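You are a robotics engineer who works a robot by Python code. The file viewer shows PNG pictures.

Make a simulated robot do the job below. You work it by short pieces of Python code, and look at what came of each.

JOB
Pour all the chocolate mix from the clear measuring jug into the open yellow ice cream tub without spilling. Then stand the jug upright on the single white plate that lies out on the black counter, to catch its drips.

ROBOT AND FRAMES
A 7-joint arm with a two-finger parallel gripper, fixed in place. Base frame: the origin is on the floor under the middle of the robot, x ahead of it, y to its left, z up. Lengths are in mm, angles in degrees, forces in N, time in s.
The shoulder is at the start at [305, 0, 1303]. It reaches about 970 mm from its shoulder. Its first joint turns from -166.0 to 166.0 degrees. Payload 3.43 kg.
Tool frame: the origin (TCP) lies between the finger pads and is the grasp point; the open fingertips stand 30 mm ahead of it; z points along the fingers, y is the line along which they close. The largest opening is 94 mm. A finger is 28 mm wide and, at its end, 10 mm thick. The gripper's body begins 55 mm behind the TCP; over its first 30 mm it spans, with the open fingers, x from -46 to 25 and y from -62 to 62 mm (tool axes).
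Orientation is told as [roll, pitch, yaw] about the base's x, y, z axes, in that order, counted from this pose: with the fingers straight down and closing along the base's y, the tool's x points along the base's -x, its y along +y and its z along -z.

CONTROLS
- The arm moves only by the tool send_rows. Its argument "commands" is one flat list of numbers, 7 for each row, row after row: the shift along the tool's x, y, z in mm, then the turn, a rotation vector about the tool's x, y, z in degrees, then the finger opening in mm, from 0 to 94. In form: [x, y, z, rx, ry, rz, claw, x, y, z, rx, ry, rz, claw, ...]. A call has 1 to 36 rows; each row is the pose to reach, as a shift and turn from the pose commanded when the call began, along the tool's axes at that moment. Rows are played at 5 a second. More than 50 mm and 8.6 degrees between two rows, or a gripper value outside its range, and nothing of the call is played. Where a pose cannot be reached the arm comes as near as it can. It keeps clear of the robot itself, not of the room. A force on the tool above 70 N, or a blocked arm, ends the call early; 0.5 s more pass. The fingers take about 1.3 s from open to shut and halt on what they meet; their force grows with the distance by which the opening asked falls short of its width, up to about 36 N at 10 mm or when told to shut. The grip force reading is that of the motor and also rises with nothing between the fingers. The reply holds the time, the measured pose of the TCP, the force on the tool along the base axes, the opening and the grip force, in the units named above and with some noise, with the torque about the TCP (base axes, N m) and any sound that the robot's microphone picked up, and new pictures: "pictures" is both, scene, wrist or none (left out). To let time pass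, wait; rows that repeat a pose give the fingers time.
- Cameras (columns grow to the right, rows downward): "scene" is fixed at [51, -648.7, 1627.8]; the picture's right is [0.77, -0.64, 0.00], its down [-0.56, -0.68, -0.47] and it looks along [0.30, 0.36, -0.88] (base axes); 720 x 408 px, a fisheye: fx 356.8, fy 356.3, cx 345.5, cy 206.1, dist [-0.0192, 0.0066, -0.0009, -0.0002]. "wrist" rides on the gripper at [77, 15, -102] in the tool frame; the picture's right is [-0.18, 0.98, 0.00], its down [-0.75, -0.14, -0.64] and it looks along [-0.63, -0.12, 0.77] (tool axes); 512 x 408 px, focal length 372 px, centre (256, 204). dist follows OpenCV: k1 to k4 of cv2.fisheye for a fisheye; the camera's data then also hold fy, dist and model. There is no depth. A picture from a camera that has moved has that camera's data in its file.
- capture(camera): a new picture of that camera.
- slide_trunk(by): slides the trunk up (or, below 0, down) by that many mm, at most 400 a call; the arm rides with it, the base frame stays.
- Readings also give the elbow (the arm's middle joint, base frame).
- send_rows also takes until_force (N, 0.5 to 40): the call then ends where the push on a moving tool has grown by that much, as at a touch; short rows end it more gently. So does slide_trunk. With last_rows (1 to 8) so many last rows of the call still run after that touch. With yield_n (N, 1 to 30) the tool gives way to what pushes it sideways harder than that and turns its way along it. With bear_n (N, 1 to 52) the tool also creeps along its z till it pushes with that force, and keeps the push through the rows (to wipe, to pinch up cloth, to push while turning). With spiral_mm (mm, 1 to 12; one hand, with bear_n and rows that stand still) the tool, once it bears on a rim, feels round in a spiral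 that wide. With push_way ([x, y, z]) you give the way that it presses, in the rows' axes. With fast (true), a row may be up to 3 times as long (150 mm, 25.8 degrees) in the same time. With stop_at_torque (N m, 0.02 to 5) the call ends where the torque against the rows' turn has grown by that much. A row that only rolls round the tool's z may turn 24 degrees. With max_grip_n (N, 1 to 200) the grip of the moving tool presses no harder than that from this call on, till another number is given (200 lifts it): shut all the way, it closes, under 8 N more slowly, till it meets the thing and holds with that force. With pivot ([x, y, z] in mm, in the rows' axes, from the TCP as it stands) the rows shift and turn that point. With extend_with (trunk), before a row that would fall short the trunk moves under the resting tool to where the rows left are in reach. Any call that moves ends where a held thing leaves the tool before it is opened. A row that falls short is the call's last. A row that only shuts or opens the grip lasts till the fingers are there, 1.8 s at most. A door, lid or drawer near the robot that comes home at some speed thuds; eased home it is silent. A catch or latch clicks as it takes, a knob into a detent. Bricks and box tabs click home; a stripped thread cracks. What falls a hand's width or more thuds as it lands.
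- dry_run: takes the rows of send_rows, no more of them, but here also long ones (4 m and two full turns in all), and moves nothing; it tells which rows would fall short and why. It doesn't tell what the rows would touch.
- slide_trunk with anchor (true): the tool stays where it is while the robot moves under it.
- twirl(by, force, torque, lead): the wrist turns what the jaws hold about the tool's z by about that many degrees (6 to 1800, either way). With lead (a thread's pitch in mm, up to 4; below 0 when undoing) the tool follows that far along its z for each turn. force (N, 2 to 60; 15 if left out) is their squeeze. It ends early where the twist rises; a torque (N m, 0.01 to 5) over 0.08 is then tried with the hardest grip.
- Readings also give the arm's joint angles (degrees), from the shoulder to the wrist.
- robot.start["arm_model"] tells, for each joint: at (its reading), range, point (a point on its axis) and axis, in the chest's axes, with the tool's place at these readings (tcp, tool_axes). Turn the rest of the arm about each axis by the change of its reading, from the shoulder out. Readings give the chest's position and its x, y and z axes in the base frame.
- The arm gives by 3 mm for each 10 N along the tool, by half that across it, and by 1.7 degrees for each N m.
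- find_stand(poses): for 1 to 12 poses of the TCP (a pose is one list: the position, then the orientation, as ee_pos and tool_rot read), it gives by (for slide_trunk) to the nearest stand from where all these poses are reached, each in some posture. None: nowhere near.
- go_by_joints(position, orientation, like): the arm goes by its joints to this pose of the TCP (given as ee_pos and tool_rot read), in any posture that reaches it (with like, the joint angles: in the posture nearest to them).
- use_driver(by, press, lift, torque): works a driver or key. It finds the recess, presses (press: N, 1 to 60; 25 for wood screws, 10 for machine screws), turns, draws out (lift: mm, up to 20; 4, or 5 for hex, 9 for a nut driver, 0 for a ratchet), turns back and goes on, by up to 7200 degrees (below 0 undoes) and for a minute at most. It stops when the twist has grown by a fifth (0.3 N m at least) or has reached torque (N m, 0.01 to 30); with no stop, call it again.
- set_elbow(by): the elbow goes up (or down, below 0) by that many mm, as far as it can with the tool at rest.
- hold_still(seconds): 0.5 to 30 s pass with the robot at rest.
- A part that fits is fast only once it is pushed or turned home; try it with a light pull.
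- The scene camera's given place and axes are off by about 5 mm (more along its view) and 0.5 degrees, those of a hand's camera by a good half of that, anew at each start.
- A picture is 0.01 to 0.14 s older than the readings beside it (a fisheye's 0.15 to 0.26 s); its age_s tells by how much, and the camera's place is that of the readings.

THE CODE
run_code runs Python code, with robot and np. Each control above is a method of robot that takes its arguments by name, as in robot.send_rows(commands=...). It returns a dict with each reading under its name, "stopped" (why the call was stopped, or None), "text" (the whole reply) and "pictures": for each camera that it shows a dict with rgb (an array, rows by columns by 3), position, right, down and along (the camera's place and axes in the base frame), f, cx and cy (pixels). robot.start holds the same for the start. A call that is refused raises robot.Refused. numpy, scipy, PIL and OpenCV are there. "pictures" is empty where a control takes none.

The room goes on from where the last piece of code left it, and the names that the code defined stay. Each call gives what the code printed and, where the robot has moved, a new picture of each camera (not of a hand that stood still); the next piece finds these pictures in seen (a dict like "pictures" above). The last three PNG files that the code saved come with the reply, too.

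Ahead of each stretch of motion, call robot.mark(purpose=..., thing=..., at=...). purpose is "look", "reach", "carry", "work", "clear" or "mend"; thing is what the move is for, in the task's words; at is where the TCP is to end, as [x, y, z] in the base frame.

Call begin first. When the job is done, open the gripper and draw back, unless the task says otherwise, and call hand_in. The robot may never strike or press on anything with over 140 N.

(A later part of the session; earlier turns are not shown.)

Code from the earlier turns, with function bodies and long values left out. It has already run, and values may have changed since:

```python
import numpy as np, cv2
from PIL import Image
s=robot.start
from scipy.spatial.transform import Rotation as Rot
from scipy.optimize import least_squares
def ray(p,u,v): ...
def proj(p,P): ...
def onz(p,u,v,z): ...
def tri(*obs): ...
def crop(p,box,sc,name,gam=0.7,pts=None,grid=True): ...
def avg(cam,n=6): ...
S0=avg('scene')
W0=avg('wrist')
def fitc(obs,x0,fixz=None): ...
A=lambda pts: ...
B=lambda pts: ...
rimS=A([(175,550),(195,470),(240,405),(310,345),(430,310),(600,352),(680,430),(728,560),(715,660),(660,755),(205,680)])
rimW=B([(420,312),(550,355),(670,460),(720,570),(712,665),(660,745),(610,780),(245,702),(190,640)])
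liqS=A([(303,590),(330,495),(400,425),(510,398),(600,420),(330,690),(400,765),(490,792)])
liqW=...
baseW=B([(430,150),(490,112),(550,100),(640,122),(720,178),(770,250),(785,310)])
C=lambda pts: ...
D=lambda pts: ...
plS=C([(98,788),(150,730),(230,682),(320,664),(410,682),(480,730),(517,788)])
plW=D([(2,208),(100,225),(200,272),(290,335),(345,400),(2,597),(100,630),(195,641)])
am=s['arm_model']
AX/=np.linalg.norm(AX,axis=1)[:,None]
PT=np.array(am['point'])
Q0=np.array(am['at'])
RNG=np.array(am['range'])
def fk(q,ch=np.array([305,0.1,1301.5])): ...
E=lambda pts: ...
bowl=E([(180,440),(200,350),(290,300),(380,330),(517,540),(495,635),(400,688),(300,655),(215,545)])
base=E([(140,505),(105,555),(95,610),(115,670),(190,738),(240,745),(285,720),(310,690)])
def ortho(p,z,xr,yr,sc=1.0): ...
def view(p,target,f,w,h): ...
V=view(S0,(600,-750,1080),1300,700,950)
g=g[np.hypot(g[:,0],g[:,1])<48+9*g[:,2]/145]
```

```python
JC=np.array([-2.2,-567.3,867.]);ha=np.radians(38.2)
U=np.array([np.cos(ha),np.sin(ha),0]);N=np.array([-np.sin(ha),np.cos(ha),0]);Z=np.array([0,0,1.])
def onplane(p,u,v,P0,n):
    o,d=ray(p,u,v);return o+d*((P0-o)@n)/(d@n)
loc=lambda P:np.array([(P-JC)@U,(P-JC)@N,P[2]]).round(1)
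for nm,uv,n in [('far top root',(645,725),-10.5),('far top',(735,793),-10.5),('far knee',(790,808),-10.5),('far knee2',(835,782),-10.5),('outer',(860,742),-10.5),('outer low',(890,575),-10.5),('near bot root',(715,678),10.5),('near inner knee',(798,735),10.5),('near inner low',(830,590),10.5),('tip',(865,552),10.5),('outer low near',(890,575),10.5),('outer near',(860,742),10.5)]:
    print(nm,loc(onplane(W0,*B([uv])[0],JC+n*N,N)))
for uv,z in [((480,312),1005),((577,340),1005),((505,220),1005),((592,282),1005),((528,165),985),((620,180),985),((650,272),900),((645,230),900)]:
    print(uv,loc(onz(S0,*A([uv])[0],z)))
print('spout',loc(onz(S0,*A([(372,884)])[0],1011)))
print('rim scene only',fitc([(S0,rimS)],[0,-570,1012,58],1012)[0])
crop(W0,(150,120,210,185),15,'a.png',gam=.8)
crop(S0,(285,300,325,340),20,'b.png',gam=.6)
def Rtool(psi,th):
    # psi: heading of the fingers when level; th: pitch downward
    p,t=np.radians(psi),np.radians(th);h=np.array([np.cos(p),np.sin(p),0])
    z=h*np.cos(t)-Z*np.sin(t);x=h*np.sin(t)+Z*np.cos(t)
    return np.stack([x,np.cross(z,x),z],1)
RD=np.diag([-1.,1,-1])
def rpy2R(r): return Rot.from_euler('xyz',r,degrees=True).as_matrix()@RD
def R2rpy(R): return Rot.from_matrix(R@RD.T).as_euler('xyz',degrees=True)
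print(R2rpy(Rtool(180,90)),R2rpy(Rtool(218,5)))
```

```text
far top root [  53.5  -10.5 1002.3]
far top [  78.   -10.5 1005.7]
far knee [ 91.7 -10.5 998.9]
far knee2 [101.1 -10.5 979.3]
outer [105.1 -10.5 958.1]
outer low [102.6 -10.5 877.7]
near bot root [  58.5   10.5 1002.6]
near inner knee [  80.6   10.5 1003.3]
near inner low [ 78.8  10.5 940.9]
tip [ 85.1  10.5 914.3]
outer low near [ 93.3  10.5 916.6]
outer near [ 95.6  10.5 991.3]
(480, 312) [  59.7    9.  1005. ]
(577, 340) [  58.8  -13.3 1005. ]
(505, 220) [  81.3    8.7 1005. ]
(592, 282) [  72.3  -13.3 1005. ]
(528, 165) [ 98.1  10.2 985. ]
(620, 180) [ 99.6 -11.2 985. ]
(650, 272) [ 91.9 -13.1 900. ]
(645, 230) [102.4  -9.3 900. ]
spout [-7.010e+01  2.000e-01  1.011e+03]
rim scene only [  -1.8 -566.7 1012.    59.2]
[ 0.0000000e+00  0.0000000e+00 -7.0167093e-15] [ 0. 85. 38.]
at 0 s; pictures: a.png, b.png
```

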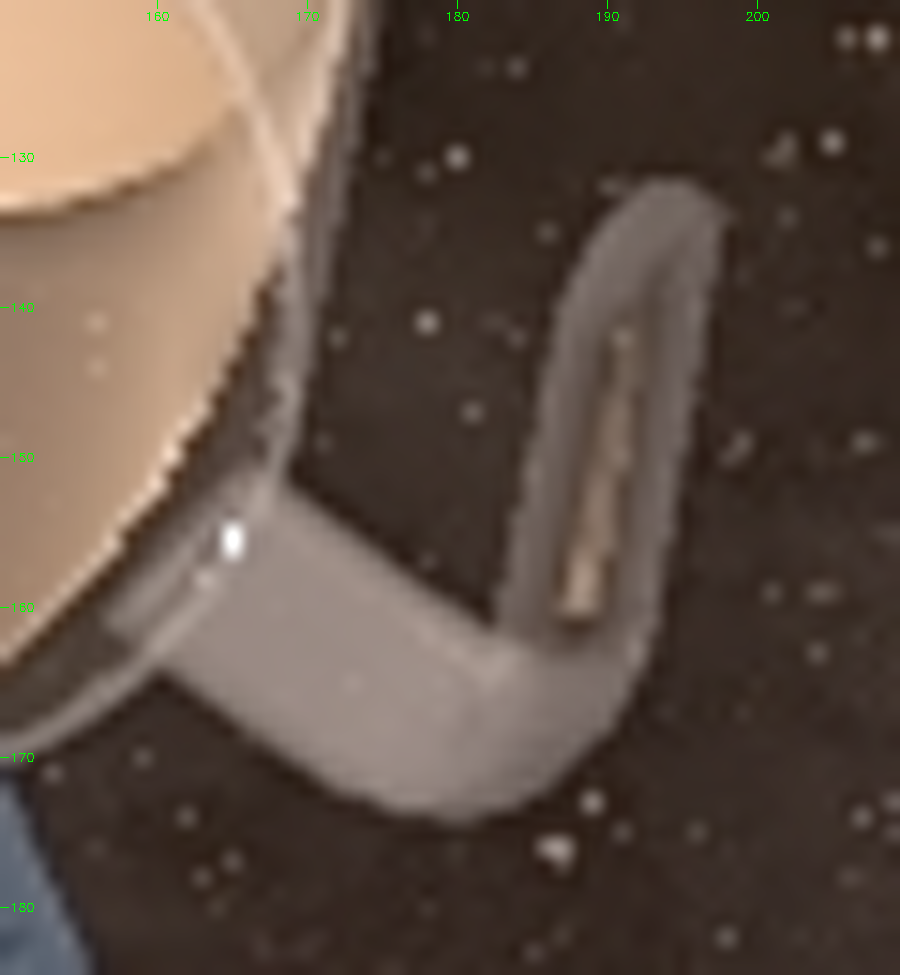

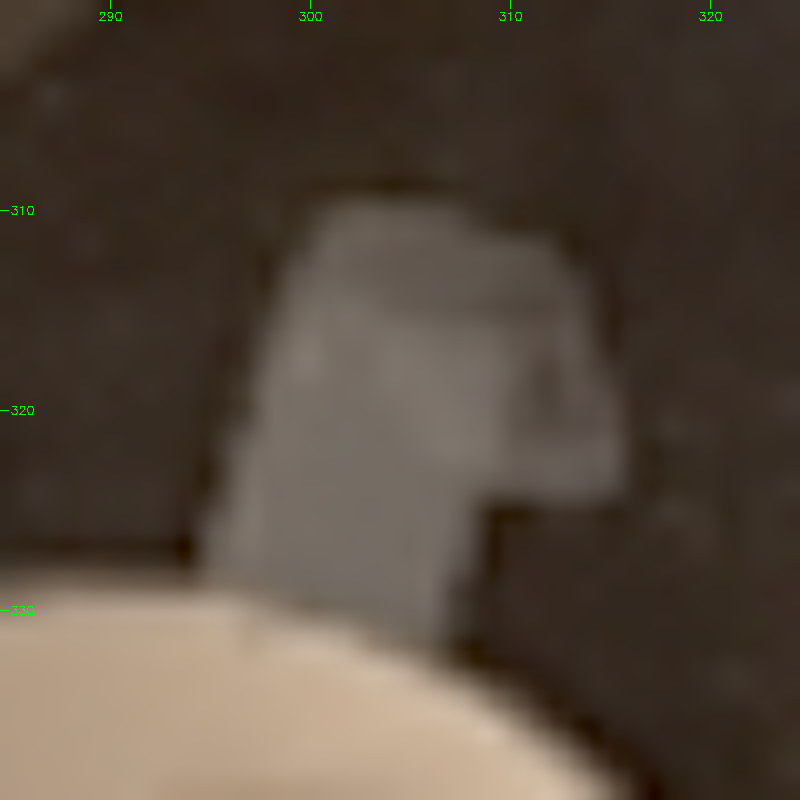

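```python
CMD=[np.array(s['ee_pos']),rpy2R(s['tool_rot'])]
last=s
def rows(path,base=None):
    P0,R0=base or CMD;out=[]
    for P,R,g in path:
        out+=list(R0.T@(P-P0))+list(Rot.from_matrix(R0.T@R).as_rotvec(degrees=True))+[g]
    return [float(x) for x in out]
def steps(path):
    pp=[(CMD[0],CMD[1],0)]+list(path)
    return np.array([(np.linalg.norm(b[0]-a[0]),np.degrees(Rot.from_matrix(a[1].T@b[1]).magnitude())) for a,b in zip(pp,pp[1:])])
def go(path,**kw):
    global last
    r=robot.send_rows(commands=rows(path),**kw);last=r
    if r['stopped']: CMD[:]=[np.array(r['ee_pos']),rpy2R(r['tool_rot'])]
    else: CMD[:]=[path[-1][0].copy(),path[-1][1].copy()]
    print(r['text']);print('err',(np.array(r['ee_pos'])-path[-1][0]).round(1),Rot.from_matrix(path[-1][1].T@rpy2R(r['tool_rot'])).as_rotvec(degrees=True).round(2))
    return r
def ik(P,R,q,ch):
    q=np.array(q,float)
    for it in range(40):
        p,Rq,pts=fk(q,ch);e=np.r_[(P-p)/300,Rot.from_matrix(R@Rq.T).as_rotvec()]
        if np.linalg.norm(e)<1e-4:break
        J=[]
        for i in range(7):
            d=q.copy();d[i]+=.1;p2,R2,_=fk(d,ch);J.append(np.r_[(p2-p)/300,Rot.from_matrix(R2@Rq.T).as_rotvec()]/np.radians(.1))
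        J=np.array(J).T;dq=np.degrees(J.T@np.linalg.solve(J@J.T+1e-3*np.eye(6),e));dq*=min(1,5/abs(dq).max())
        q=np.clip(q+dq,RNG[:,0],RNG[:,1])
    return q,np.linalg.norm(e),pts
def sim(path,q=None,ch=None,ev=2):
    q=last['joint angles'] if q is None else q;ch=np.array(last['chest position']) if ch is None else ch
    for i,(P,R,g) in enumerate(path):
        q,e,pts=ik(P,R,q,ch)
        ch_=np.vstack([np.linspace(a,b,12) for a,b in [(pts[1],pts[3]),(pts[3],pts[4]),(pts[4],pts[5]),(pts[5],P)]])
        if i%ev==ev-1 or i==len(path)-1: print(i,P.round(),q.round(),'e%.3f'%e,'elb',pts[3].round(),'wr',pts[5].round(),'post %d'%np.hypot(ch_[:,0]-82,ch_[:,1]+256).min())
    return q
sm=lambda t:(lambda t:t*t*(3-2*t))(np.clip(t,0,1))
def bez(ps,t):
    ps=[np.array(p,float) for p in ps]
    while len(ps)>1: ps=[a+(b-a)*t for a,b in zip(ps,ps[1:])]
    return ps[0]
np.set_printoptions(suppress=True,linewidth=200)
Ppre=JC+165*U-1*N;Ppre[2]=1005
n=20;path=[]
for i in range(1,n+1):
    t=sm(i/n);path.append((bez([CMD[0],(-90,-470,1240),(Ppre[0]+10,Ppre[1]-15,1150),Ppre],t),Rtool(180+38.2*t,90-85*t),94-34*t))
print(steps(path).max(0));q1=sim(path)
print(robot.dry_run(commands=rows(path))['text'])
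```

```text
[35.82348085  6.96529798]
1 [-122. -383. 1316.] [ 95. 105.  75.  87.  75. 103.  -7.] e0.000 elb [ 231. -380. 1419.] wr [-113. -383. 1521.] post 146
3 [-108. -402. 1297.] [ 90. 102.  74.  92.  78.  96.  -8.] e0.000 elb [ 268. -390. 1398.] wr [ -77. -400. 1499.] post 156
5 [ -80. -425. 1268.] [ 81.  97.  73. 100.  84.  87. -11.] e0.000 elb [ 328. -399. 1361.] wr [ -16. -416. 1462.] post 165
7 [ -35. -447. 1231.] [ 70.  89.  73. 111.  93.  77. -14.] e0.000 elb [ 407. -390. 1305.] wr [  64. -423. 1408.] post 167
9 [  18. -462. 1187.] [ 57.  78.  76. 120. 104.  67. -15.] e0.000 elb [ 485. -353. 1228.] wr [ 149. -416. 1338.] post 173
11 [  69. -470. 1140.] [ 44.  65.  81. 127. 117.  57. -12.] e0.000 elb [ 540. -284. 1138.] wr [ 222. -399. 1257.] post 188
13 [ 106. -472. 1092.] [ 31.  52.  90. 129. 126.  46.  -5.] e0.000 elb [ 557. -198. 1057.] wr [ 269. -378. 1173.] post 198
15 [ 124. -470. 1049.] [ 20.  44. 101. 127. 129.  33.   4.] e0.000 elb [ 551. -129. 1009.] wr [ 288. -358. 1098.] post 200
17 [ 128. -467. 1017.] [ 14.  41. 109. 123. 130.  21.  10.] e0.000 elb [543. -94. 990.] wr [ 290. -344. 1043.] post 196
19 [ 128. -466. 1005.] [ 12.  40. 112. 122. 131.  16.  12.] e0.000 elb [540. -86. 985.] wr [ 289. -340. 1023.] post 193
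every row is in reach
at 0 s; pictures: scene, wrist
```

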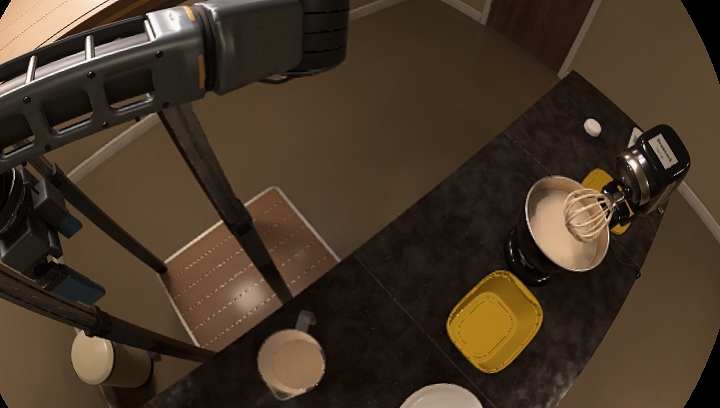

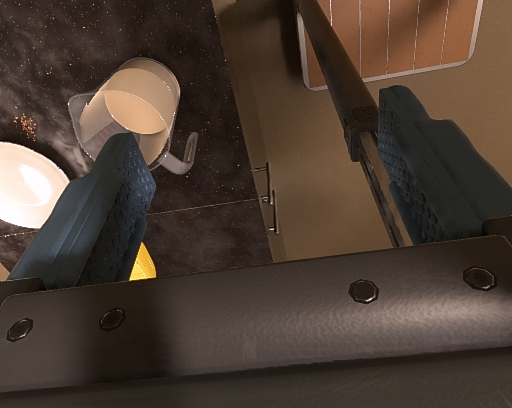

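```python
GA,GB,GP=-160.,-24.,2.
def jug2tool(L,psi,th,g=0):
    Rj=Rtool(psi,th)   # z: toward spout, x: jug's up
    return (np.array(L,float)+GA*Rj[:,2]+GB*Rj[:,0],Rtool(psi,th+GP),g)
L0=JC-70*U;L0[2]=1011
from scipy.interpolate import PchipInterpolator as PC
keys=np.array([[*L0,218,0],[*(L0+[0,0,70]),218,0],[150,-770,1100,275,5],[305,-760,1045,320,40],[320,-765,1020,328,55],[320,-760,985,340,85],[310,-745,975,372,110],[315,-765,1040,335,45],[170,-900,1070,275,0],[112,-928,1017,258,0]])
f=PC(np.arange(len(keys)),keys)
pp=[jug2tool(k[:3],k[3],k[4]) for k in f(np.linspace(0,len(keys)-1,73))]
sim(pp,q=q1,ev=4)
print(robot.find_stand(poses=[[*map(float,jug2tool(k[:3],k[3],k[4])[0]),*map(float,R2rpy(jug2tool(k[:3],k[3],k[4])[1]))] for k in keys])['text'])
```

```text
3 [  69. -512. 1021.] [ 28.  33.  98. 114. 133.  18.  12.] e0.000 elb [ 479. -134.  964.] wr [ 230. -386. 1028.] post 193
7 [  69. -512. 1052.] [ 29.  32.  94. 117. 135.  23.  10.] e0.000 elb [ 471. -138.  961.] wr [ 230. -386. 1060.] post 193
11 [  92. -535. 1070.] [ 33.  19.  82. 121. 154.  34.   4.] e0.000 elb [ 398. -105.  923.] wr [ 219. -375. 1080.] post 181
15 [ 130. -602. 1087.] [ 90.  13.  25. 123. 164.  56. -24.] e0.848 elb [ 287. -122.  918.] wr [ 151. -369. 1140.] post 116
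19 [ 154. -622. 1105.] [ 69.  43.  68. 120. 164. 103. -60.] e0.994 elb [ 371. -275. 1014.] wr [  86. -375. 1210.] post 117
23 [ 193. -664. 1127.] [  72.   79.   85.   87.  151.  113. -103.] e0.000 elb [ 392. -388. 1233.] wr [  75. -556. 1255.] post 273
27 [ 210. -686. 1133.] [  73.   80.   78.   78.  144.  112. -101.] e0.000 elb [ 384. -390. 1238.] wr [ 100. -604. 1286.] post 269
31 [ 223. -701. 1136.] [ 74.  80.  74.  71. 140. 110. -99.] e0.000 elb [ 379. -392. 1243.] wr [ 123. -637. 1304.] post 266
35 [ 241. -722. 1141.] [ 75.  81.  67.  60. 134. 108. -96.] e0.000 elb [ 371. -395. 1253.] wr [ 171. -684. 1330.] post 261
39 [ 276. -743. 1142.] [ 77.  83.  59.  42. 125. 105. -89.] e0.000 elb [ 360. -399. 1274.] wr [ 254. -734. 1346.] post 255
43 [ 312. -754. 1141.] [ 79.  87.  51.  22. 119. 100. -90.] e0.000 elb [ 351. -401. 1303.] wr [ 344. -758. 1344.] post 250
47 [ 340. -740. 1134.] [  68.   77.   43.   43.  114.  101. -114.] e0.000 elb [ 431. -378. 1238.] wr [ 413. -726. 1325.] post 292
51 [ 299. -749. 1153.] [  77.   84.   51.   33.  121.  103. -108.] e0.000 elb [ 368. -398. 1288.] wr [ 321. -748. 1357.] post 259
55 [ 205. -723. 1146.] [  84.   84.   74.   52.  139.  111. -106.] e0.000 elb [ 312. -402. 1271.] wr [  94. -685. 1314.] post 226
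59 [ 172. -692. 1096.] [  75.   81.   97.   83.  159.  106. -106.] e0.000 elb [ 366. -393. 1236.] wr [  49. -553. 1182.] post 259
63 [ 158. -732. 1049.] [  87.  101.  147.   86.  164.   78. -146.] e0.057 elb [ 301. -401. 1345.] wr [ 114. -529. 1066.] post 220
67 [ 153. -756. 1038.] [  88.  101.  147.   84.  164.   68. -156.] e0.351 elb [ 300. -401. 1346.] wr [ 115. -542. 1072.] post 219
71 [ 147. -771. 1004.] [  89.   97.  147.   78.  164.   63. -163.] e0.553 elb [ 291. -403. 1319.] wr [ 108. -552. 1048.] post 213
72 [ 145. -771.  993.] [  89.   96.  147.   77.  164.   63. -164.] e0.573 elb [ 287. -403. 1309.] wr [ 104. -552. 1038.] post 211
by: None
at 0 s; pictures: scene, wrist
```

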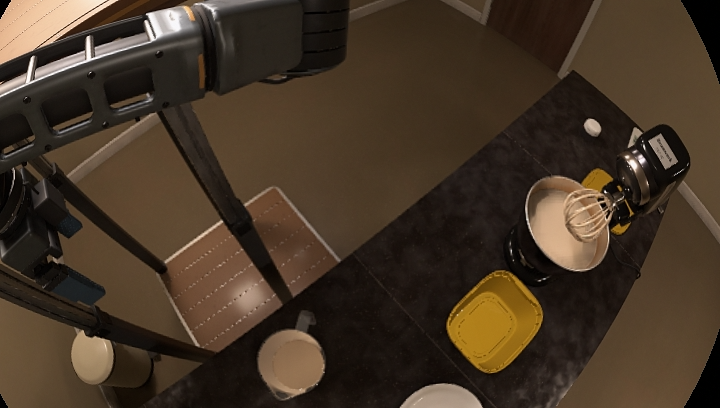

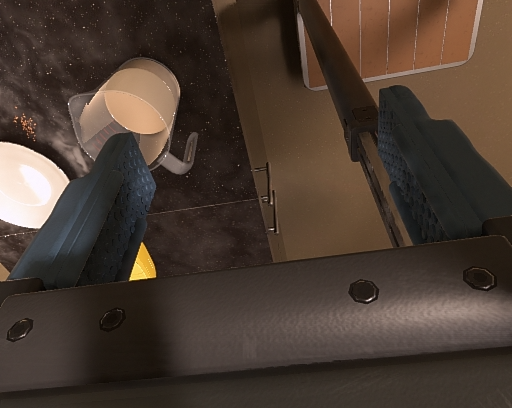

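```python
for k in keys:
    P,R,_=jug2tool(k[:3],k[3],k[4]);print(k.round(),robot.find_stand(poses=[[*map(float,P),*map(float,R2rpy(R))]])['text'])
def whole(keys,n=28):
    f=PC(np.arange(len(keys)),keys)
    pp=[jug2tool(k[:3],k[3],k[4]) for k in f(np.linspace(0,len(keys)-1,n))]
    print(robot.dry_run(commands=rows(path[3::4]+pp))['text'])
    return [jug2tool(k[:3],k[3],k[4]) for k in f(np.linspace(0,len(keys)-1,(len(keys)-1)*8+1))]
_=whole(keys)
keysB=np.array([[*L0,218,0],[*(L0+[0,0,70]),218,0],[150,-700,1100,235,5],[325,-750,1045,245,40],[335,-755,1020,245,55],[335,-755,985,240,85],[315,-725,975,195,108],[315,-755,1040,235,45],[150,-880,1070,240,0],[91,-920,1017,240,0]])
pp=whole(keysB);sim(pp,q=q1,ev=4)
```

```text
[ -57. -611. 1011.  218.    0.] by: 0.0
[ -57. -611. 1081.  218.    0.] by: 0.0
[ 150. -770. 1100.  275.    5.] by: 0.0
[ 305. -760. 1045.  320.   40.] by: 0.0
[ 320. -765. 1020.  328.   55.] by: 0.0
[ 320. -760.  985.  340.   85.] by: None
[ 310. -745.  975.  372.  110.] by: None
[ 315. -765. 1040.  335.   45.] by: 0.0
[ 170. -900. 1070.  275.    0.] by: 0.0
[ 112. -928. 1017.  258.    0.] by: -100.0
would fall short: row 11, 12, 13, 14, 15, 16, 17, 18, 19, 20, 21, 22, 23, 24, 25, 26, 27, 28, 29, 30, 31 (row 11: the arm would meet the robot's body; short by 4.0 mm and 2.0 degrees; another posture of the arm reaches the last pose; with extend_with the robot looks for a place from which the rows are in reach)
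every row is in reach
3 [  69. -512. 1021.] [ 28.  33.  98. 114. 133.  18.  12.] e0.000 elb [ 479. -134.  964.] wr [ 230. -386. 1028.] post 193
7 [  69. -512. 1052.] [ 29.  32.  94. 117. 135.  23.  10.] e0.000 elb [ 471. -138.  961.] wr [ 230. -386. 1060.] post 193
11 [ 110. -525. 1070.] [ 26.  32.  91. 120. 136.  27.   8.] e0.000 elb [ 480. -128.  962.] wr [ 262. -388. 1080.] post 218
15 [ 220. -561. 1087.] [ 19.  34.  86. 121. 136.  33.   4.] e0.000 elb [ 510. -110.  972.] wr [ 342. -398. 1108.] post 293
19 [ 312. -585. 1105.] [ 19.  44.  78. 120. 133.  46.  -3.] e0.000 elb [ 560. -127. 1016.] wr [ 409. -416. 1167.] post 339
23 [ 379. -619. 1127.] [ 25.  61.  72. 111. 123.  65. -10.] e0.000 elb [ 610. -186. 1115.] wr [ 447. -474. 1255.] post 339
27 [ 385. -637. 1133.] [ 30.  67.  71. 104. 117.  72. -11.] e0.000 elb [ 610. -221. 1159.] wr [ 443. -512. 1286.] post 339
31 [ 384. -650. 1136.] [ 34.  71.  71.  98. 113.  76. -11.] e0.000 elb [ 602. -247. 1187.] wr [ 434. -542. 1304.] post 339
35 [ 374. -675. 1141.] [ 43.  78.  71.  85. 107.  85.  -8.] e0.000 elb [ 569. -297. 1233.] wr [ 408. -603. 1330.] post 336
39 [ 358. -714. 1142.] [ 58.  86.  74.  60. 101.  95.   3.] e0.000 elb [ 487. -359. 1283.] wr [ 369. -693. 1346.] post 314
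43 [ 334. -741. 1141.] [ 81.  92.  81.  17. 103. 101.  38.] e0.000 elb [ 327. -402. 1322.] wr [ 313. -761. 1344.] post 236
47 [ 292. -733. 1135.] [ 84.  91.  85.  25. 110. 104.  56.] e0.000 elb [ 308. -403. 1313.] wr [ 227. -753. 1328.] post 224
51 [ 330. -723. 1153.] [ 69.  89.  76.  44. 103. 103.  41.] e0.000 elb [ 414. -388. 1308.] wr [ 315. -730. 1357.] post 283
55 [ 386. -657. 1146.] [ 37.  69.  64.  92. 107.  80.   8.] e0.000 elb [ 589. -258. 1177.] wr [ 458. -563. 1313.] post 339
59 [ 354. -664. 1096.] [ 31.  48.  64. 102. 120.  53.  11.] e0.000 elb [ 551. -190. 1045.] wr [ 452. -506. 1183.] post 339
63 [ 246. -731. 1049.] [ 46.  40.  64.  87. 122.  18.  22.] e0.000 elb [ 467. -219. 1004.] wr [ 348. -554. 1060.] post 331
67 [ 199. -763. 1038.] [ 56.  42.  61.  78. 123.  12.  20.] e0.000 elb [ 436. -253. 1017.] wr [ 301. -585. 1045.] post 315
71 [ 173. -781. 1004.] [ 60.  46.  67.  69. 117.   3.  22.] e0.000 elb [ 425. -277. 1035.] wr [ 275. -603. 1011.] post 306
72 [ 171. -781.  993.] [ 60.  48.  71.  67. 115.  -0.  21.] e0.000 elb [ 428. -282. 1042.] wr [ 273. -604. 1000.] post 306
at 0 s; pictures: scene, wrist
```

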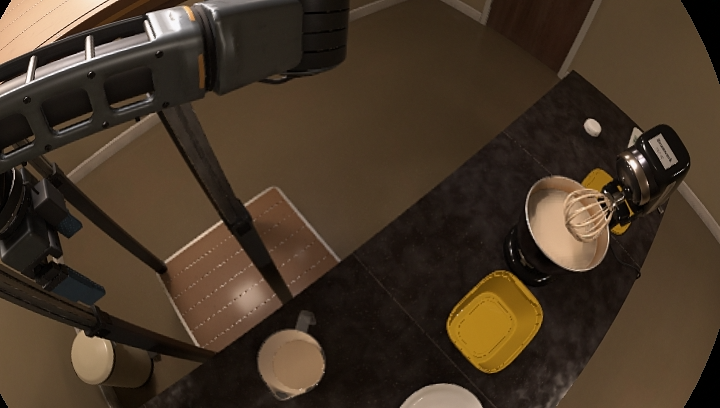

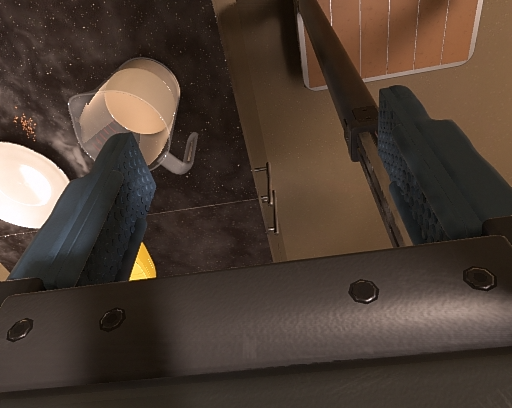

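```python
robot.mark(purpose='reach',thing='clear measuring jug',at=[float(x) for x in Ppre])
r=go(path)
S1=avg('scene');W1=avg('wrist')
def circ(c,r,z,n=60): return np.array([[c[0]+r*np.cos(a),c[1]+r*np.sin(a),z] for a in np.linspace(0,2*np.pi,n,endpoint=False)])
def hp(u,n,z): P=JC+u*U+n*N;P[2]=z;return P
model=np.vstack([circ(JC,59,1012),circ(JC,50.5,867),circ(JC,50.8,917)]+[[hp(100,n,z)] for n in (-10.5,10.5) for z in range(900,1000,10)]+[[hp(u,n,1006)] for n in (-10.5,10.5) for u in range(58,92,5)])
crop(W1,(0,0,512,408),2.5,'a.png',gam=.8,pts=proj(W1,model))
crop(S1,(235,200,435,408),5,'b.png',gam=.6,pts=proj(S1,model[:60]))
```

```text
clock: 5.0
ee_pos: [126.3, -465.8, 1004.7]
tool_rot: [2.3, 85.3, 40.5]
ft_force: [1.1, 0.5, -0.7]
ft_torque: [-0.01, 0.02, 0.02]
grip_width: 61.0
grip_force: 0.1
joint angles: [11.6, 39.4, 112.5, 121.8, 131.1, 16.7, 11.8]
elbow: [541.1, -85.7, 980.6]
joints allow a turn about the tool's z of: [200.0, -220.0]
trunk travel left (down, up): [-418.0, 72.0]
chest position: [307.0, -0.4, 1300.4]
chest axes: [[1.0, 0.0, -0.0012], [0.0, 1.0, 0.0003], [0.0012, -0.0003, 1.0]]
err [-1.8  0.2 -0.3] [-0.01  0.3  -0.19]
at 5 s; pictures: scene, wrist, a.png, b.png
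```

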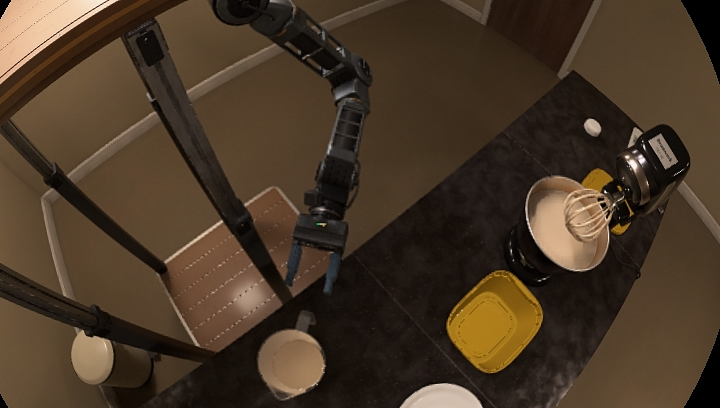

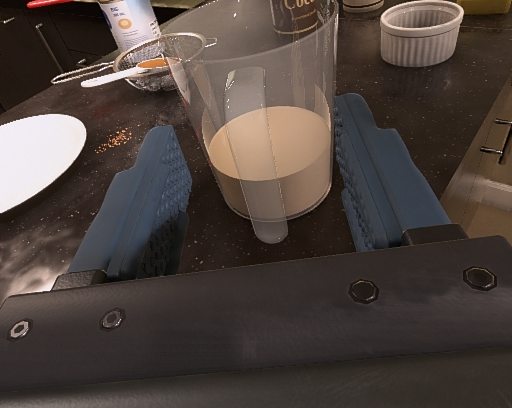

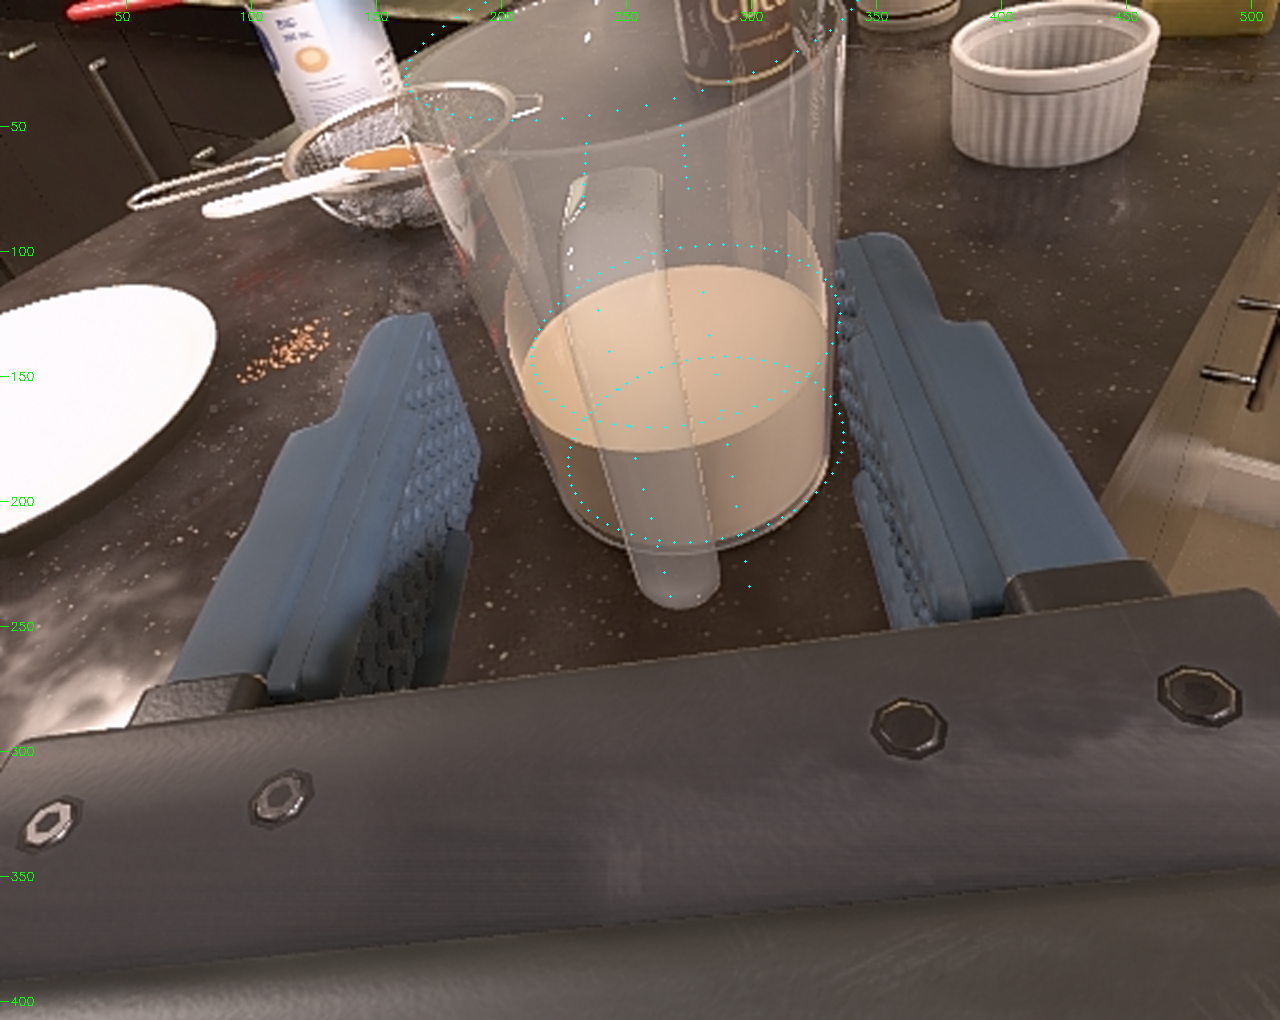

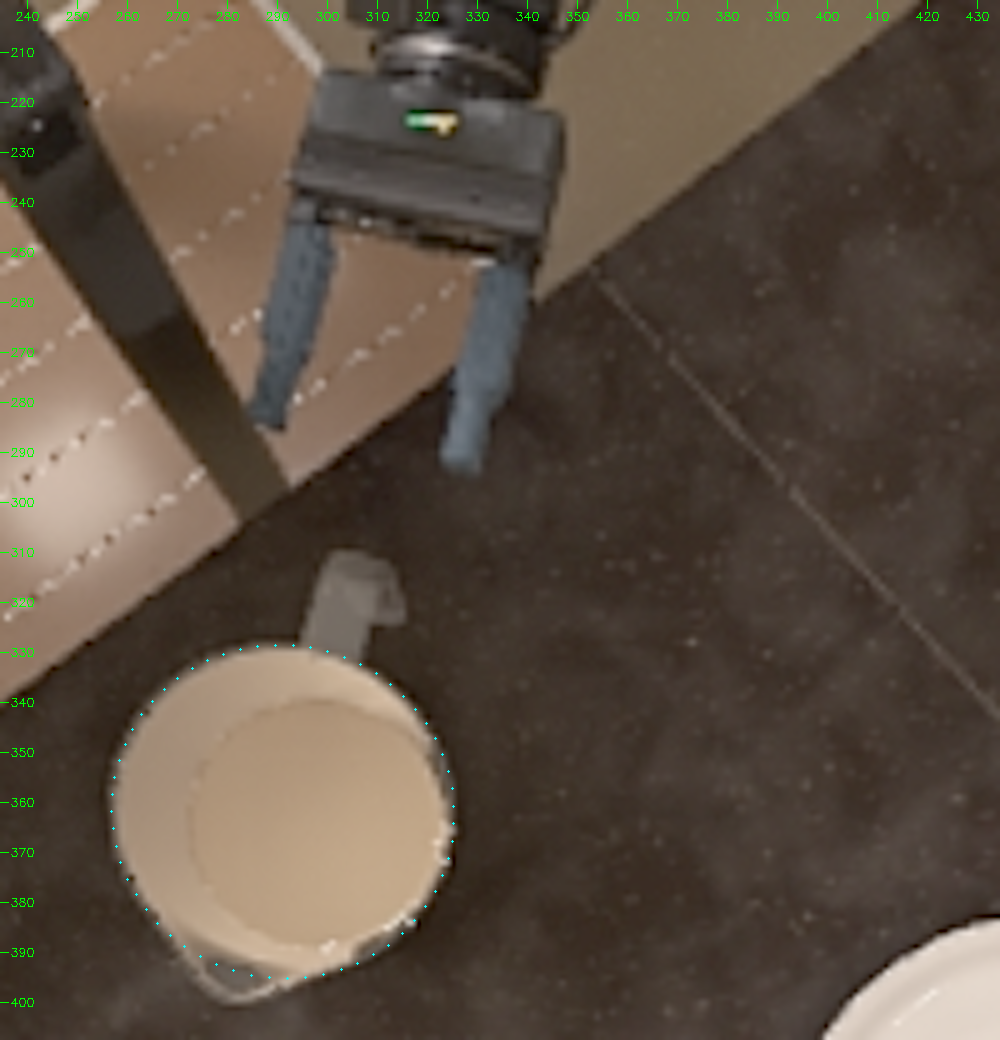

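```python
crop(W1,(150,0,350,130),6,'a.png',gam=.8)
crop(W1,(180,95,350,255),6,'b.png',gam=.8)
P1=np.array(last['ee_pos']);R1=rpy2R(last['tool_rot'])
tips=np.array([P1+R1@np.array([x,y,30]) for x in (14,-14) for y in (-40.5,-30.5,30.5,40.5)])
print(proj(S1,tips).round(1));print(proj(W1,tips).round(1))
crop(S1,(275,260,345,340),12,'c.png',gam=.6,pts=proj(S1,tips))
print({k:v for k,v in W1.items() if k!='rgb'})
```

```text
[[331.  294.4]
 [325.4 293.2]
 [292.1 285.6]
 [286.8 284.4]
 [331.8 296.8]
 [326.5 295.7]
 [294.5 288.4]
 [289.3 287.2]]
[[150.3 125.7]
 [174.5 121.4]
 [330.6  93.9]
 [357.8  89.1]
 [173.3 181.5]
 [195.  178.1]
 [334.5 156.3]
 [358.6 152.6]]
{'position': array([ 193.8, -395.7, 1089.1]), 'right': array([-0.5952,  0.783 , -0.1809]), 'down': array([ 0.6387,  0.3244, -0.6976]), 'along': array([-0.4875, -0.5308, -0.6932]), 'f': 372.3, 'cx': 256.0, 'cy': 204.0, 'age_s': 0.089}
at 5 s; pictures: a.png, b.png, c.png
```

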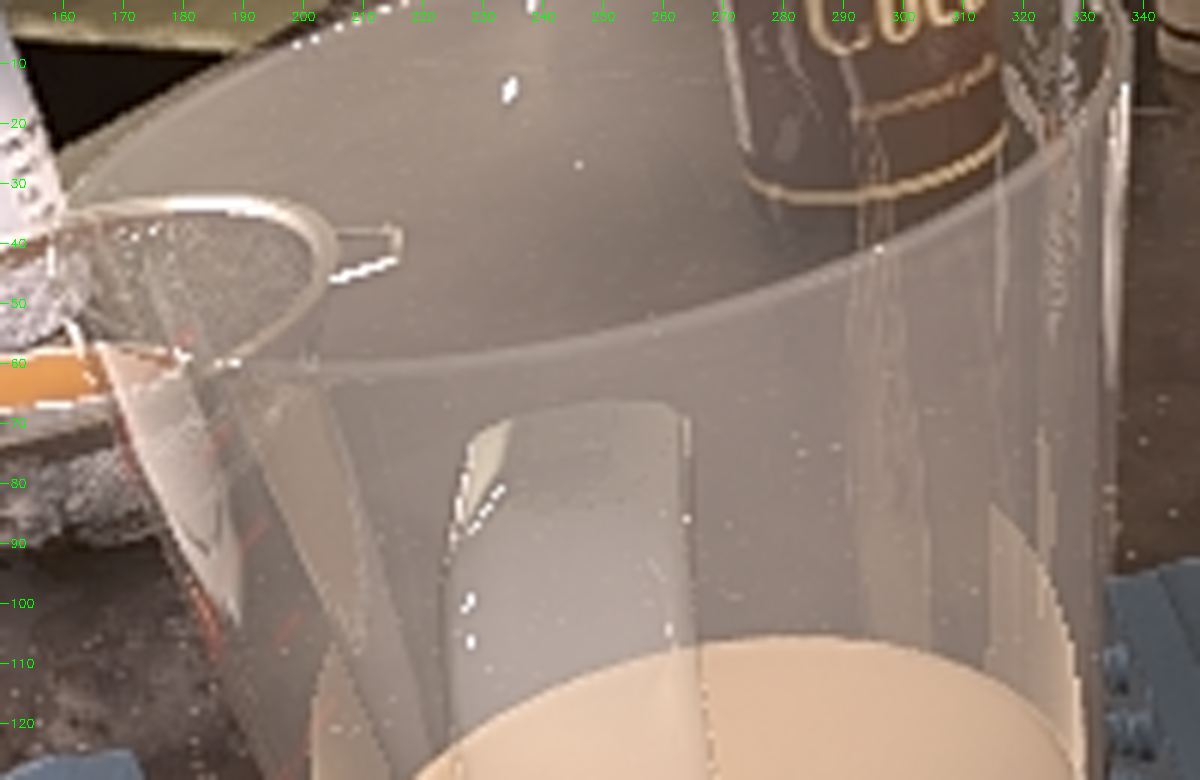

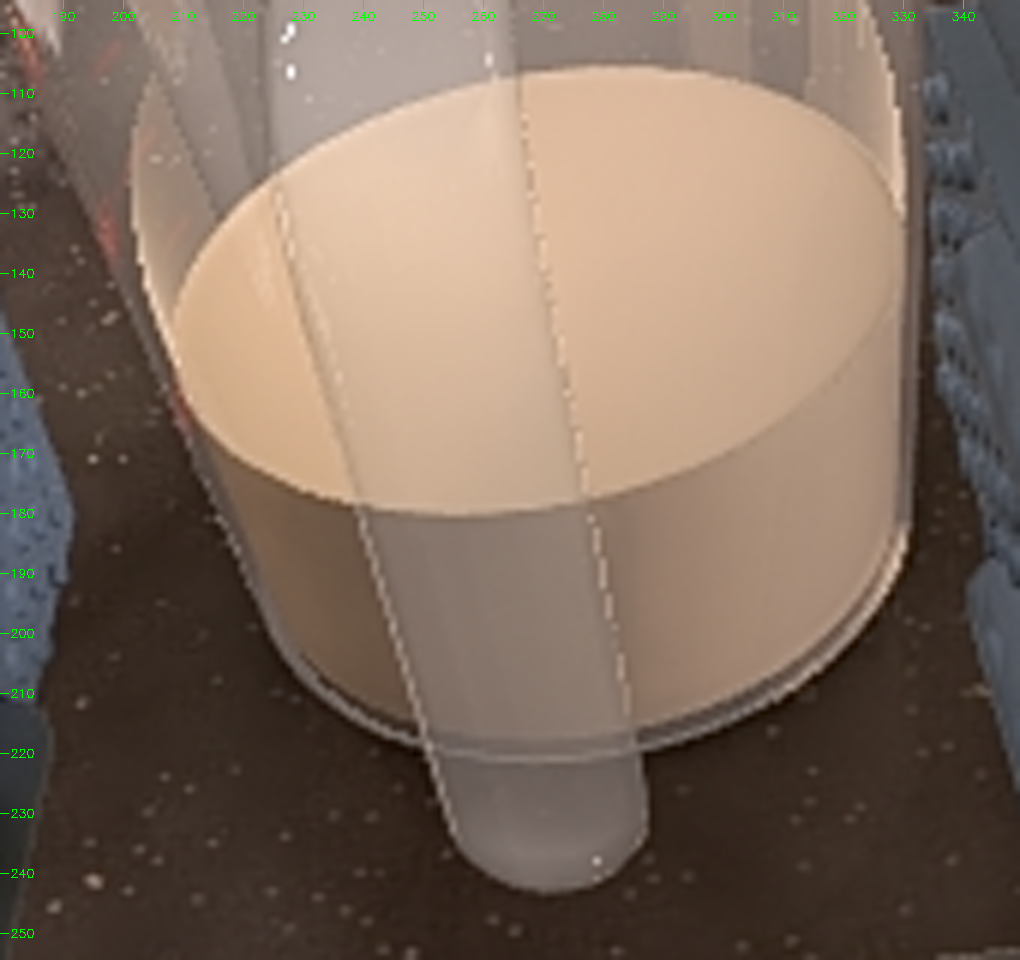

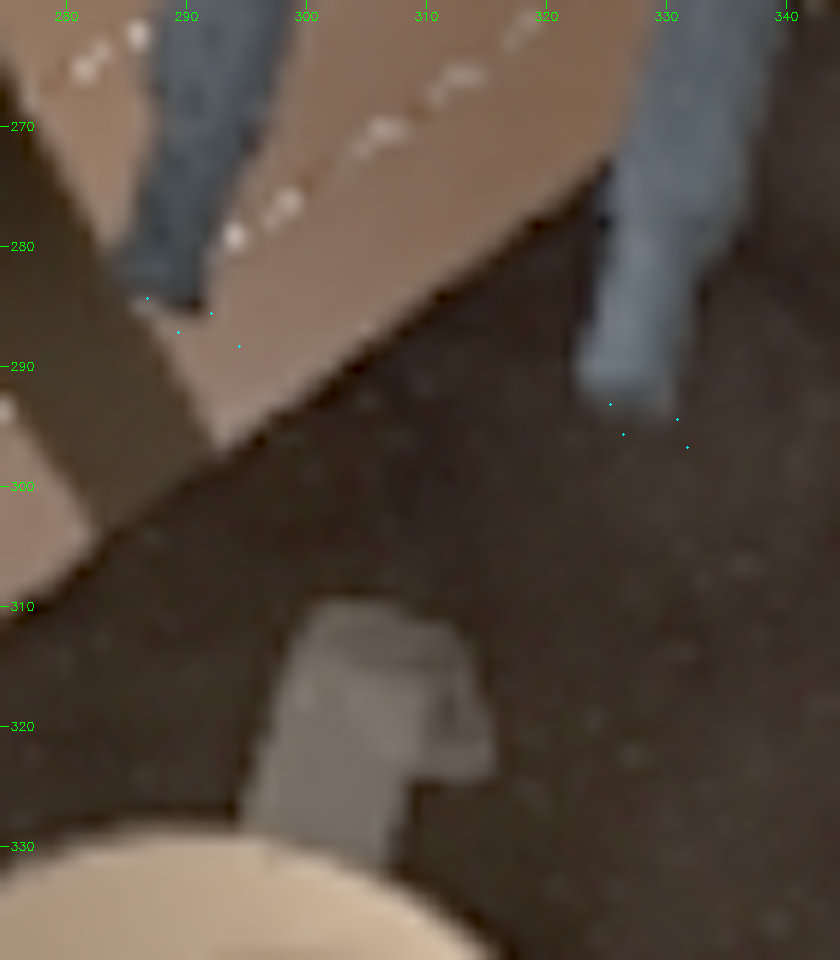

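```python
def cv(x0,y0,sc): return lambda pts:[(x0+x/sc-.5,y0+y/sc-.5) for x,y in pts]
Fa=cv(150,0,6);Fb=cv(180,95,6);Ff=cv(0,0,2.5)
rimW1=Fa([(70,195),(160,112),(300,42),(400,5),(310,368),(450,362),(650,327),(880,250),(1050,155),(1120,65)])
liqW1=Fb([(175,330),(210,240),(300,160),(450,90),(610,65),(760,88),(870,160),(900,270),(820,380),(680,470),(460,515),(300,490),(205,425)])
baseW1=Fb([(280,655),(330,708),(400,743),(540,764),(680,742),(800,685),(880,610),(908,550)])
plW1=Ff([(2,312),(60,292),(130,284),(190,295),(217,335),(195,392),(130,457),(60,505),(2,534)])
def pert(p,x):
    q=dict(p);M=np.stack([p['right'],p['down'],p['along']],1)
    q['position']=p['position']+M@x[:3];M=M@Rot.from_rotvec(x[3:],degrees=True).as_matrix()
    q['right'],q['down'],q['along']=M.T;return q
def cres(p,pts,c,r,z):
    uv=proj(p,circ(c,r,z,360));out=[]
    for q in np.array(pts):
        i=np.argmin(((uv-q)**2).sum(1));t=uv[(i+1)%360]-uv[i-1];t/=np.linalg.norm(t);d=q-uv[i];out.append(t[0]*d[1]-t[1]*d[0])
    return out
def res(x):
    Sx=pert(S0,x[:6]);Wa=pert(W0,x[6:12]);Wb=pert(W1,x[6:12])
    c=x[12:14];out=[]
    for p,pts,dr in ((Sx,rimS,1),(Wa,rimW,0),(Wb,rimW1,0)): out+=cres(p,pts,c,x[14]+dr,x[15])
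    for p,pts in ((Sx,liqS),(Wa,liqW),(Wb,liqW1)): out+=cres(p,pts,c,x[16],x[17])
    for p,pts in ((Wa,baseW),(Wb,baseW1)): out+=cres(p,pts,c,x[18],x[19]+1)
    for p,pts in ((Sx,plS),(Wa,plW),(Wb,plW1)): out+=cres(p,pts,x[20:22],x[22],x[23])
    sp=[x[24],x[25],x[19]]
    out+=list(proj(Sx,sp)[0]-(352.5,252.5))+list(proj(Wa,sp)[0]-(258,197.7))
    out+=list(2*(proj(Sx,tips).mean(0)-proj(S0,tips).mean(0)-(-2.4,-2.4)))
    out+=list(.7*(proj(Wb,tips[1:3]).mean(0)-((171.5+334.5)/2,(125+96)/2)))
    out+=list(x[:6]/[4,4,7,.4,.4,.4])+list(x[6:12]/[2,2,3,.25,.25,.25])
    return out
x0=np.r_[np.zeros(12),-2,-567,58,1008,50,912,50,865,126,-860,99,886,245,-440]
rr=least_squares(res,x0,diff_step=None,x_scale=np.r_[[1,1,1,.1,.1,.1]*2,np.ones(14)]);X=rr.x
print(X.round(2));print(np.round(rr.fun,1))
Sc=pert(S0,X[:6]);Wa=pert(W0,X[6:12]);Wb=pert(W1,X[6:12])
JC=np.array([X[12],X[13],X[19]])
sp=tri((Sc,281,399.5),(Wa,68.5,99));print('spout',sp,np.degrees(np.arctan2(*(JC-sp[0])[1::-1])),loc(sp[0]))
for uv,z in [((480,312),1000),((577,340),1000),((505,220),1000),((592,282),1000),((528,165),980),((620,180),980)]:
    print(uv,loc(onz(Sc,*A([uv])[0],z)))
for uv,u in [(Fa([(470,432)]),57),(Fa([(688,405)]),57),(Fb([(275,185)]),94),(Fb([(528,160)]),94),(Fb([(360,510)]),94),(Fb([(588,490)]),94),(Fb([(447,825)]),94),(Fb([(649,810)]),94),(Fb([(555,893)]),96)]:
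    print(loc(onplane(Wb,*uv[0],JC+u*U,U)))
for nm,uv,n in [('far top root',(645,725),-10.5),('far top',(735,793),-10.5),('far knee',(790,808),-10.5),('far knee2',(835,782),-5),('near bot root',(715,678),10.5),('near inner knee',(798,735),10.5),('near inner low',(830,590),-5),('outer low near',(890,575),5),('outer near',(860,742),5)]:
    print(nm,loc(onplane(Wa,*B([uv])[0],JC+n*N,N)))
print('tcp',loc(P1))
```

```text
[   2.71    1.61   -0.84   -0.08    0.1    -0.41    0.12   -1.09   -0.13   -0.1    -0.08   -0.14    0.44 -572.06   59.19 1005.81   51.29  909.33   50.77  860.46  130.69 -868.55  101.52  879.8
  248.19 -441.92]
[ 0.4  0.2 -0.4 -0.4 -0.6 -0.4 -0.5 -0.3 -0.5 -0.4 -0.4 -0.1  0.5  0.7  0.9  0.1 -0.3 -0.1 -0.3 -0.2  0.4  0.5 -0.1 -0.3 -0.3 -0.1 -0.1 -0.2  0.4  0.3 -0.1 -0.3 -0.3 -0.4 -0.3 -0.1  0.3 -0.1  0.1
  0.4  0.3  0.1  0.6  0.1  0.1  0.2  0.7  0.5 -0.1 -0.  -0.1  0.  -0.3  0.2  0.3 -0.2 -0.7 -0.  -1.3 -0.2  0.3  0.5  0.2 -0.3 -0.3  0.  -0.4 -0.4  0.   0.1  0.3  0.2 -0.  -0.2 -0.1 -0.   0.3  0.2
  0.3 -0.  -0.   0.  -0.1 -0.  -0.1 -0.5  0.  -0.6 -0.2 -0.4  0.1 -0.4 -0.7  0.9  1.3 -0.  -0.7 -0.   0.5  0.3  0.6  0.3 -0.3 -0.2 -0.2  0.2 -0.5  1.2 -0.  -0.4  0.7  0.4 -0.1 -0.2  0.2 -1.   0.1
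 -0.5 -0.  -0.4 -0.3 -0.5]
spout (array([ -55.96366562, -615.99870046, 1003.05808128]), [np.float64(0.39319729141645804), np.float64(0.3931972914164038)]) 37.91452473915454 [ -71.5    0.4 1003.1]
(480, 312) [  59.1    9.2 1000. ]
(577, 340) [  58.2  -13.1 1000. ]
(505, 220) [  80.8    9.1 1000. ]
(592, 282) [  71.8  -13.2 1000. ]
(528, 165) [ 97.6  10.5 980. ]
(620, 180) [ 99.3 -11.  980. ]
[ 57.  -10.9 998.5]
[ 57.    9.9 997.2]
[ 94.  -13.4 987. ]
[ 94.    8.5 985.4]
[ 94.  -14.  949.3]
[ 94.    8.4 947.5]
[ 94.  -14.3 901.3]
[ 94.    8.5 899.3]
[ 96.   -3.8 889.3]
far top root [ 55.2 -10.5 995.4]
far top [ 80.1 -10.5 998.8]
far knee [ 94.  -10.5 991.9]
far knee2 [101.1  -5.  980.3]
near bot root [ 60.4  10.5 995.1]
near inner knee [ 82.8  10.5 995.8]
near inner low [ 86.9  -5.  905.4]
outer low near [ 98.    5.  897.8]
outer near [100.6   5.  974.9]
tcp [ 164.6    5.7 1004.7]
at 5 s; pictures: none, as the robot has not moved
```

```python
ha=np.radians(37.1);U=np.array([np.cos(ha),np.sin(ha),0]);N=np.array([-np.sin(ha),np.cos(ha),0])
Pg=hp(89.5,0,980);Pc=Pg+np.array([1.2,0,0.])
Pa=CMD[0].copy();path=[];n=7
for i in range(1,n+1):
    t=sm(i/n);path.append((bez([Pa,Pc+35*U,Pc],t),Rtool(218.2-1.1*t,5-5*t),60-14*t))
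path.append((Pc,path[-1][1],0))
robot.mark(purpose='reach',thing='clear measuring jug',at=[float(x) for x in Pg])
r=go(path)
print(loc(np.array(r['ee_pos'])))
S2=avg('scene');W2=avg('wrist');r2=r
crop(W2,(0,0,512,408),2,'a.png',gam=.8)
crop(S2,(235,260,365,408),6,'b.png',gam=.6,pts=proj(Sc,circ(JC,60,1006)))
```

```text
clock: 7.9
ee_pos: [72.6, -518.1, 981.0]
tool_rot: [178.2, 89.8, -144.6]
ft_force: [-1.2, 0.0, 0.7]
ft_torque: [-0.02, -0.05, 0.0]
grip_width: 26.3
grip_force: 36.1
joint angles: [29.0, 38.6, 104.8, 107.8, 127.7, 4.9, 15.1]
elbow: [500.0, -150.8, 983.2]
joints allow a turn about the tool's z of: [190.0, -230.0]
trunk travel left (down, up): [-418.0, 72.0]
chest position: [306.9, -0.7, 1300.5]
chest axes: [[1.0, 0.0, -0.0011], [0.0, 1.0, 0.0005], [0.0011, -0.0005, 1.0]]
err [-0.4 -0.   1. ] [ 0.1   0.2  -0.01]
[ 90.1  -0.5 981. ]
at 8 s; pictures: scene, wrist, a.png, b.png
```

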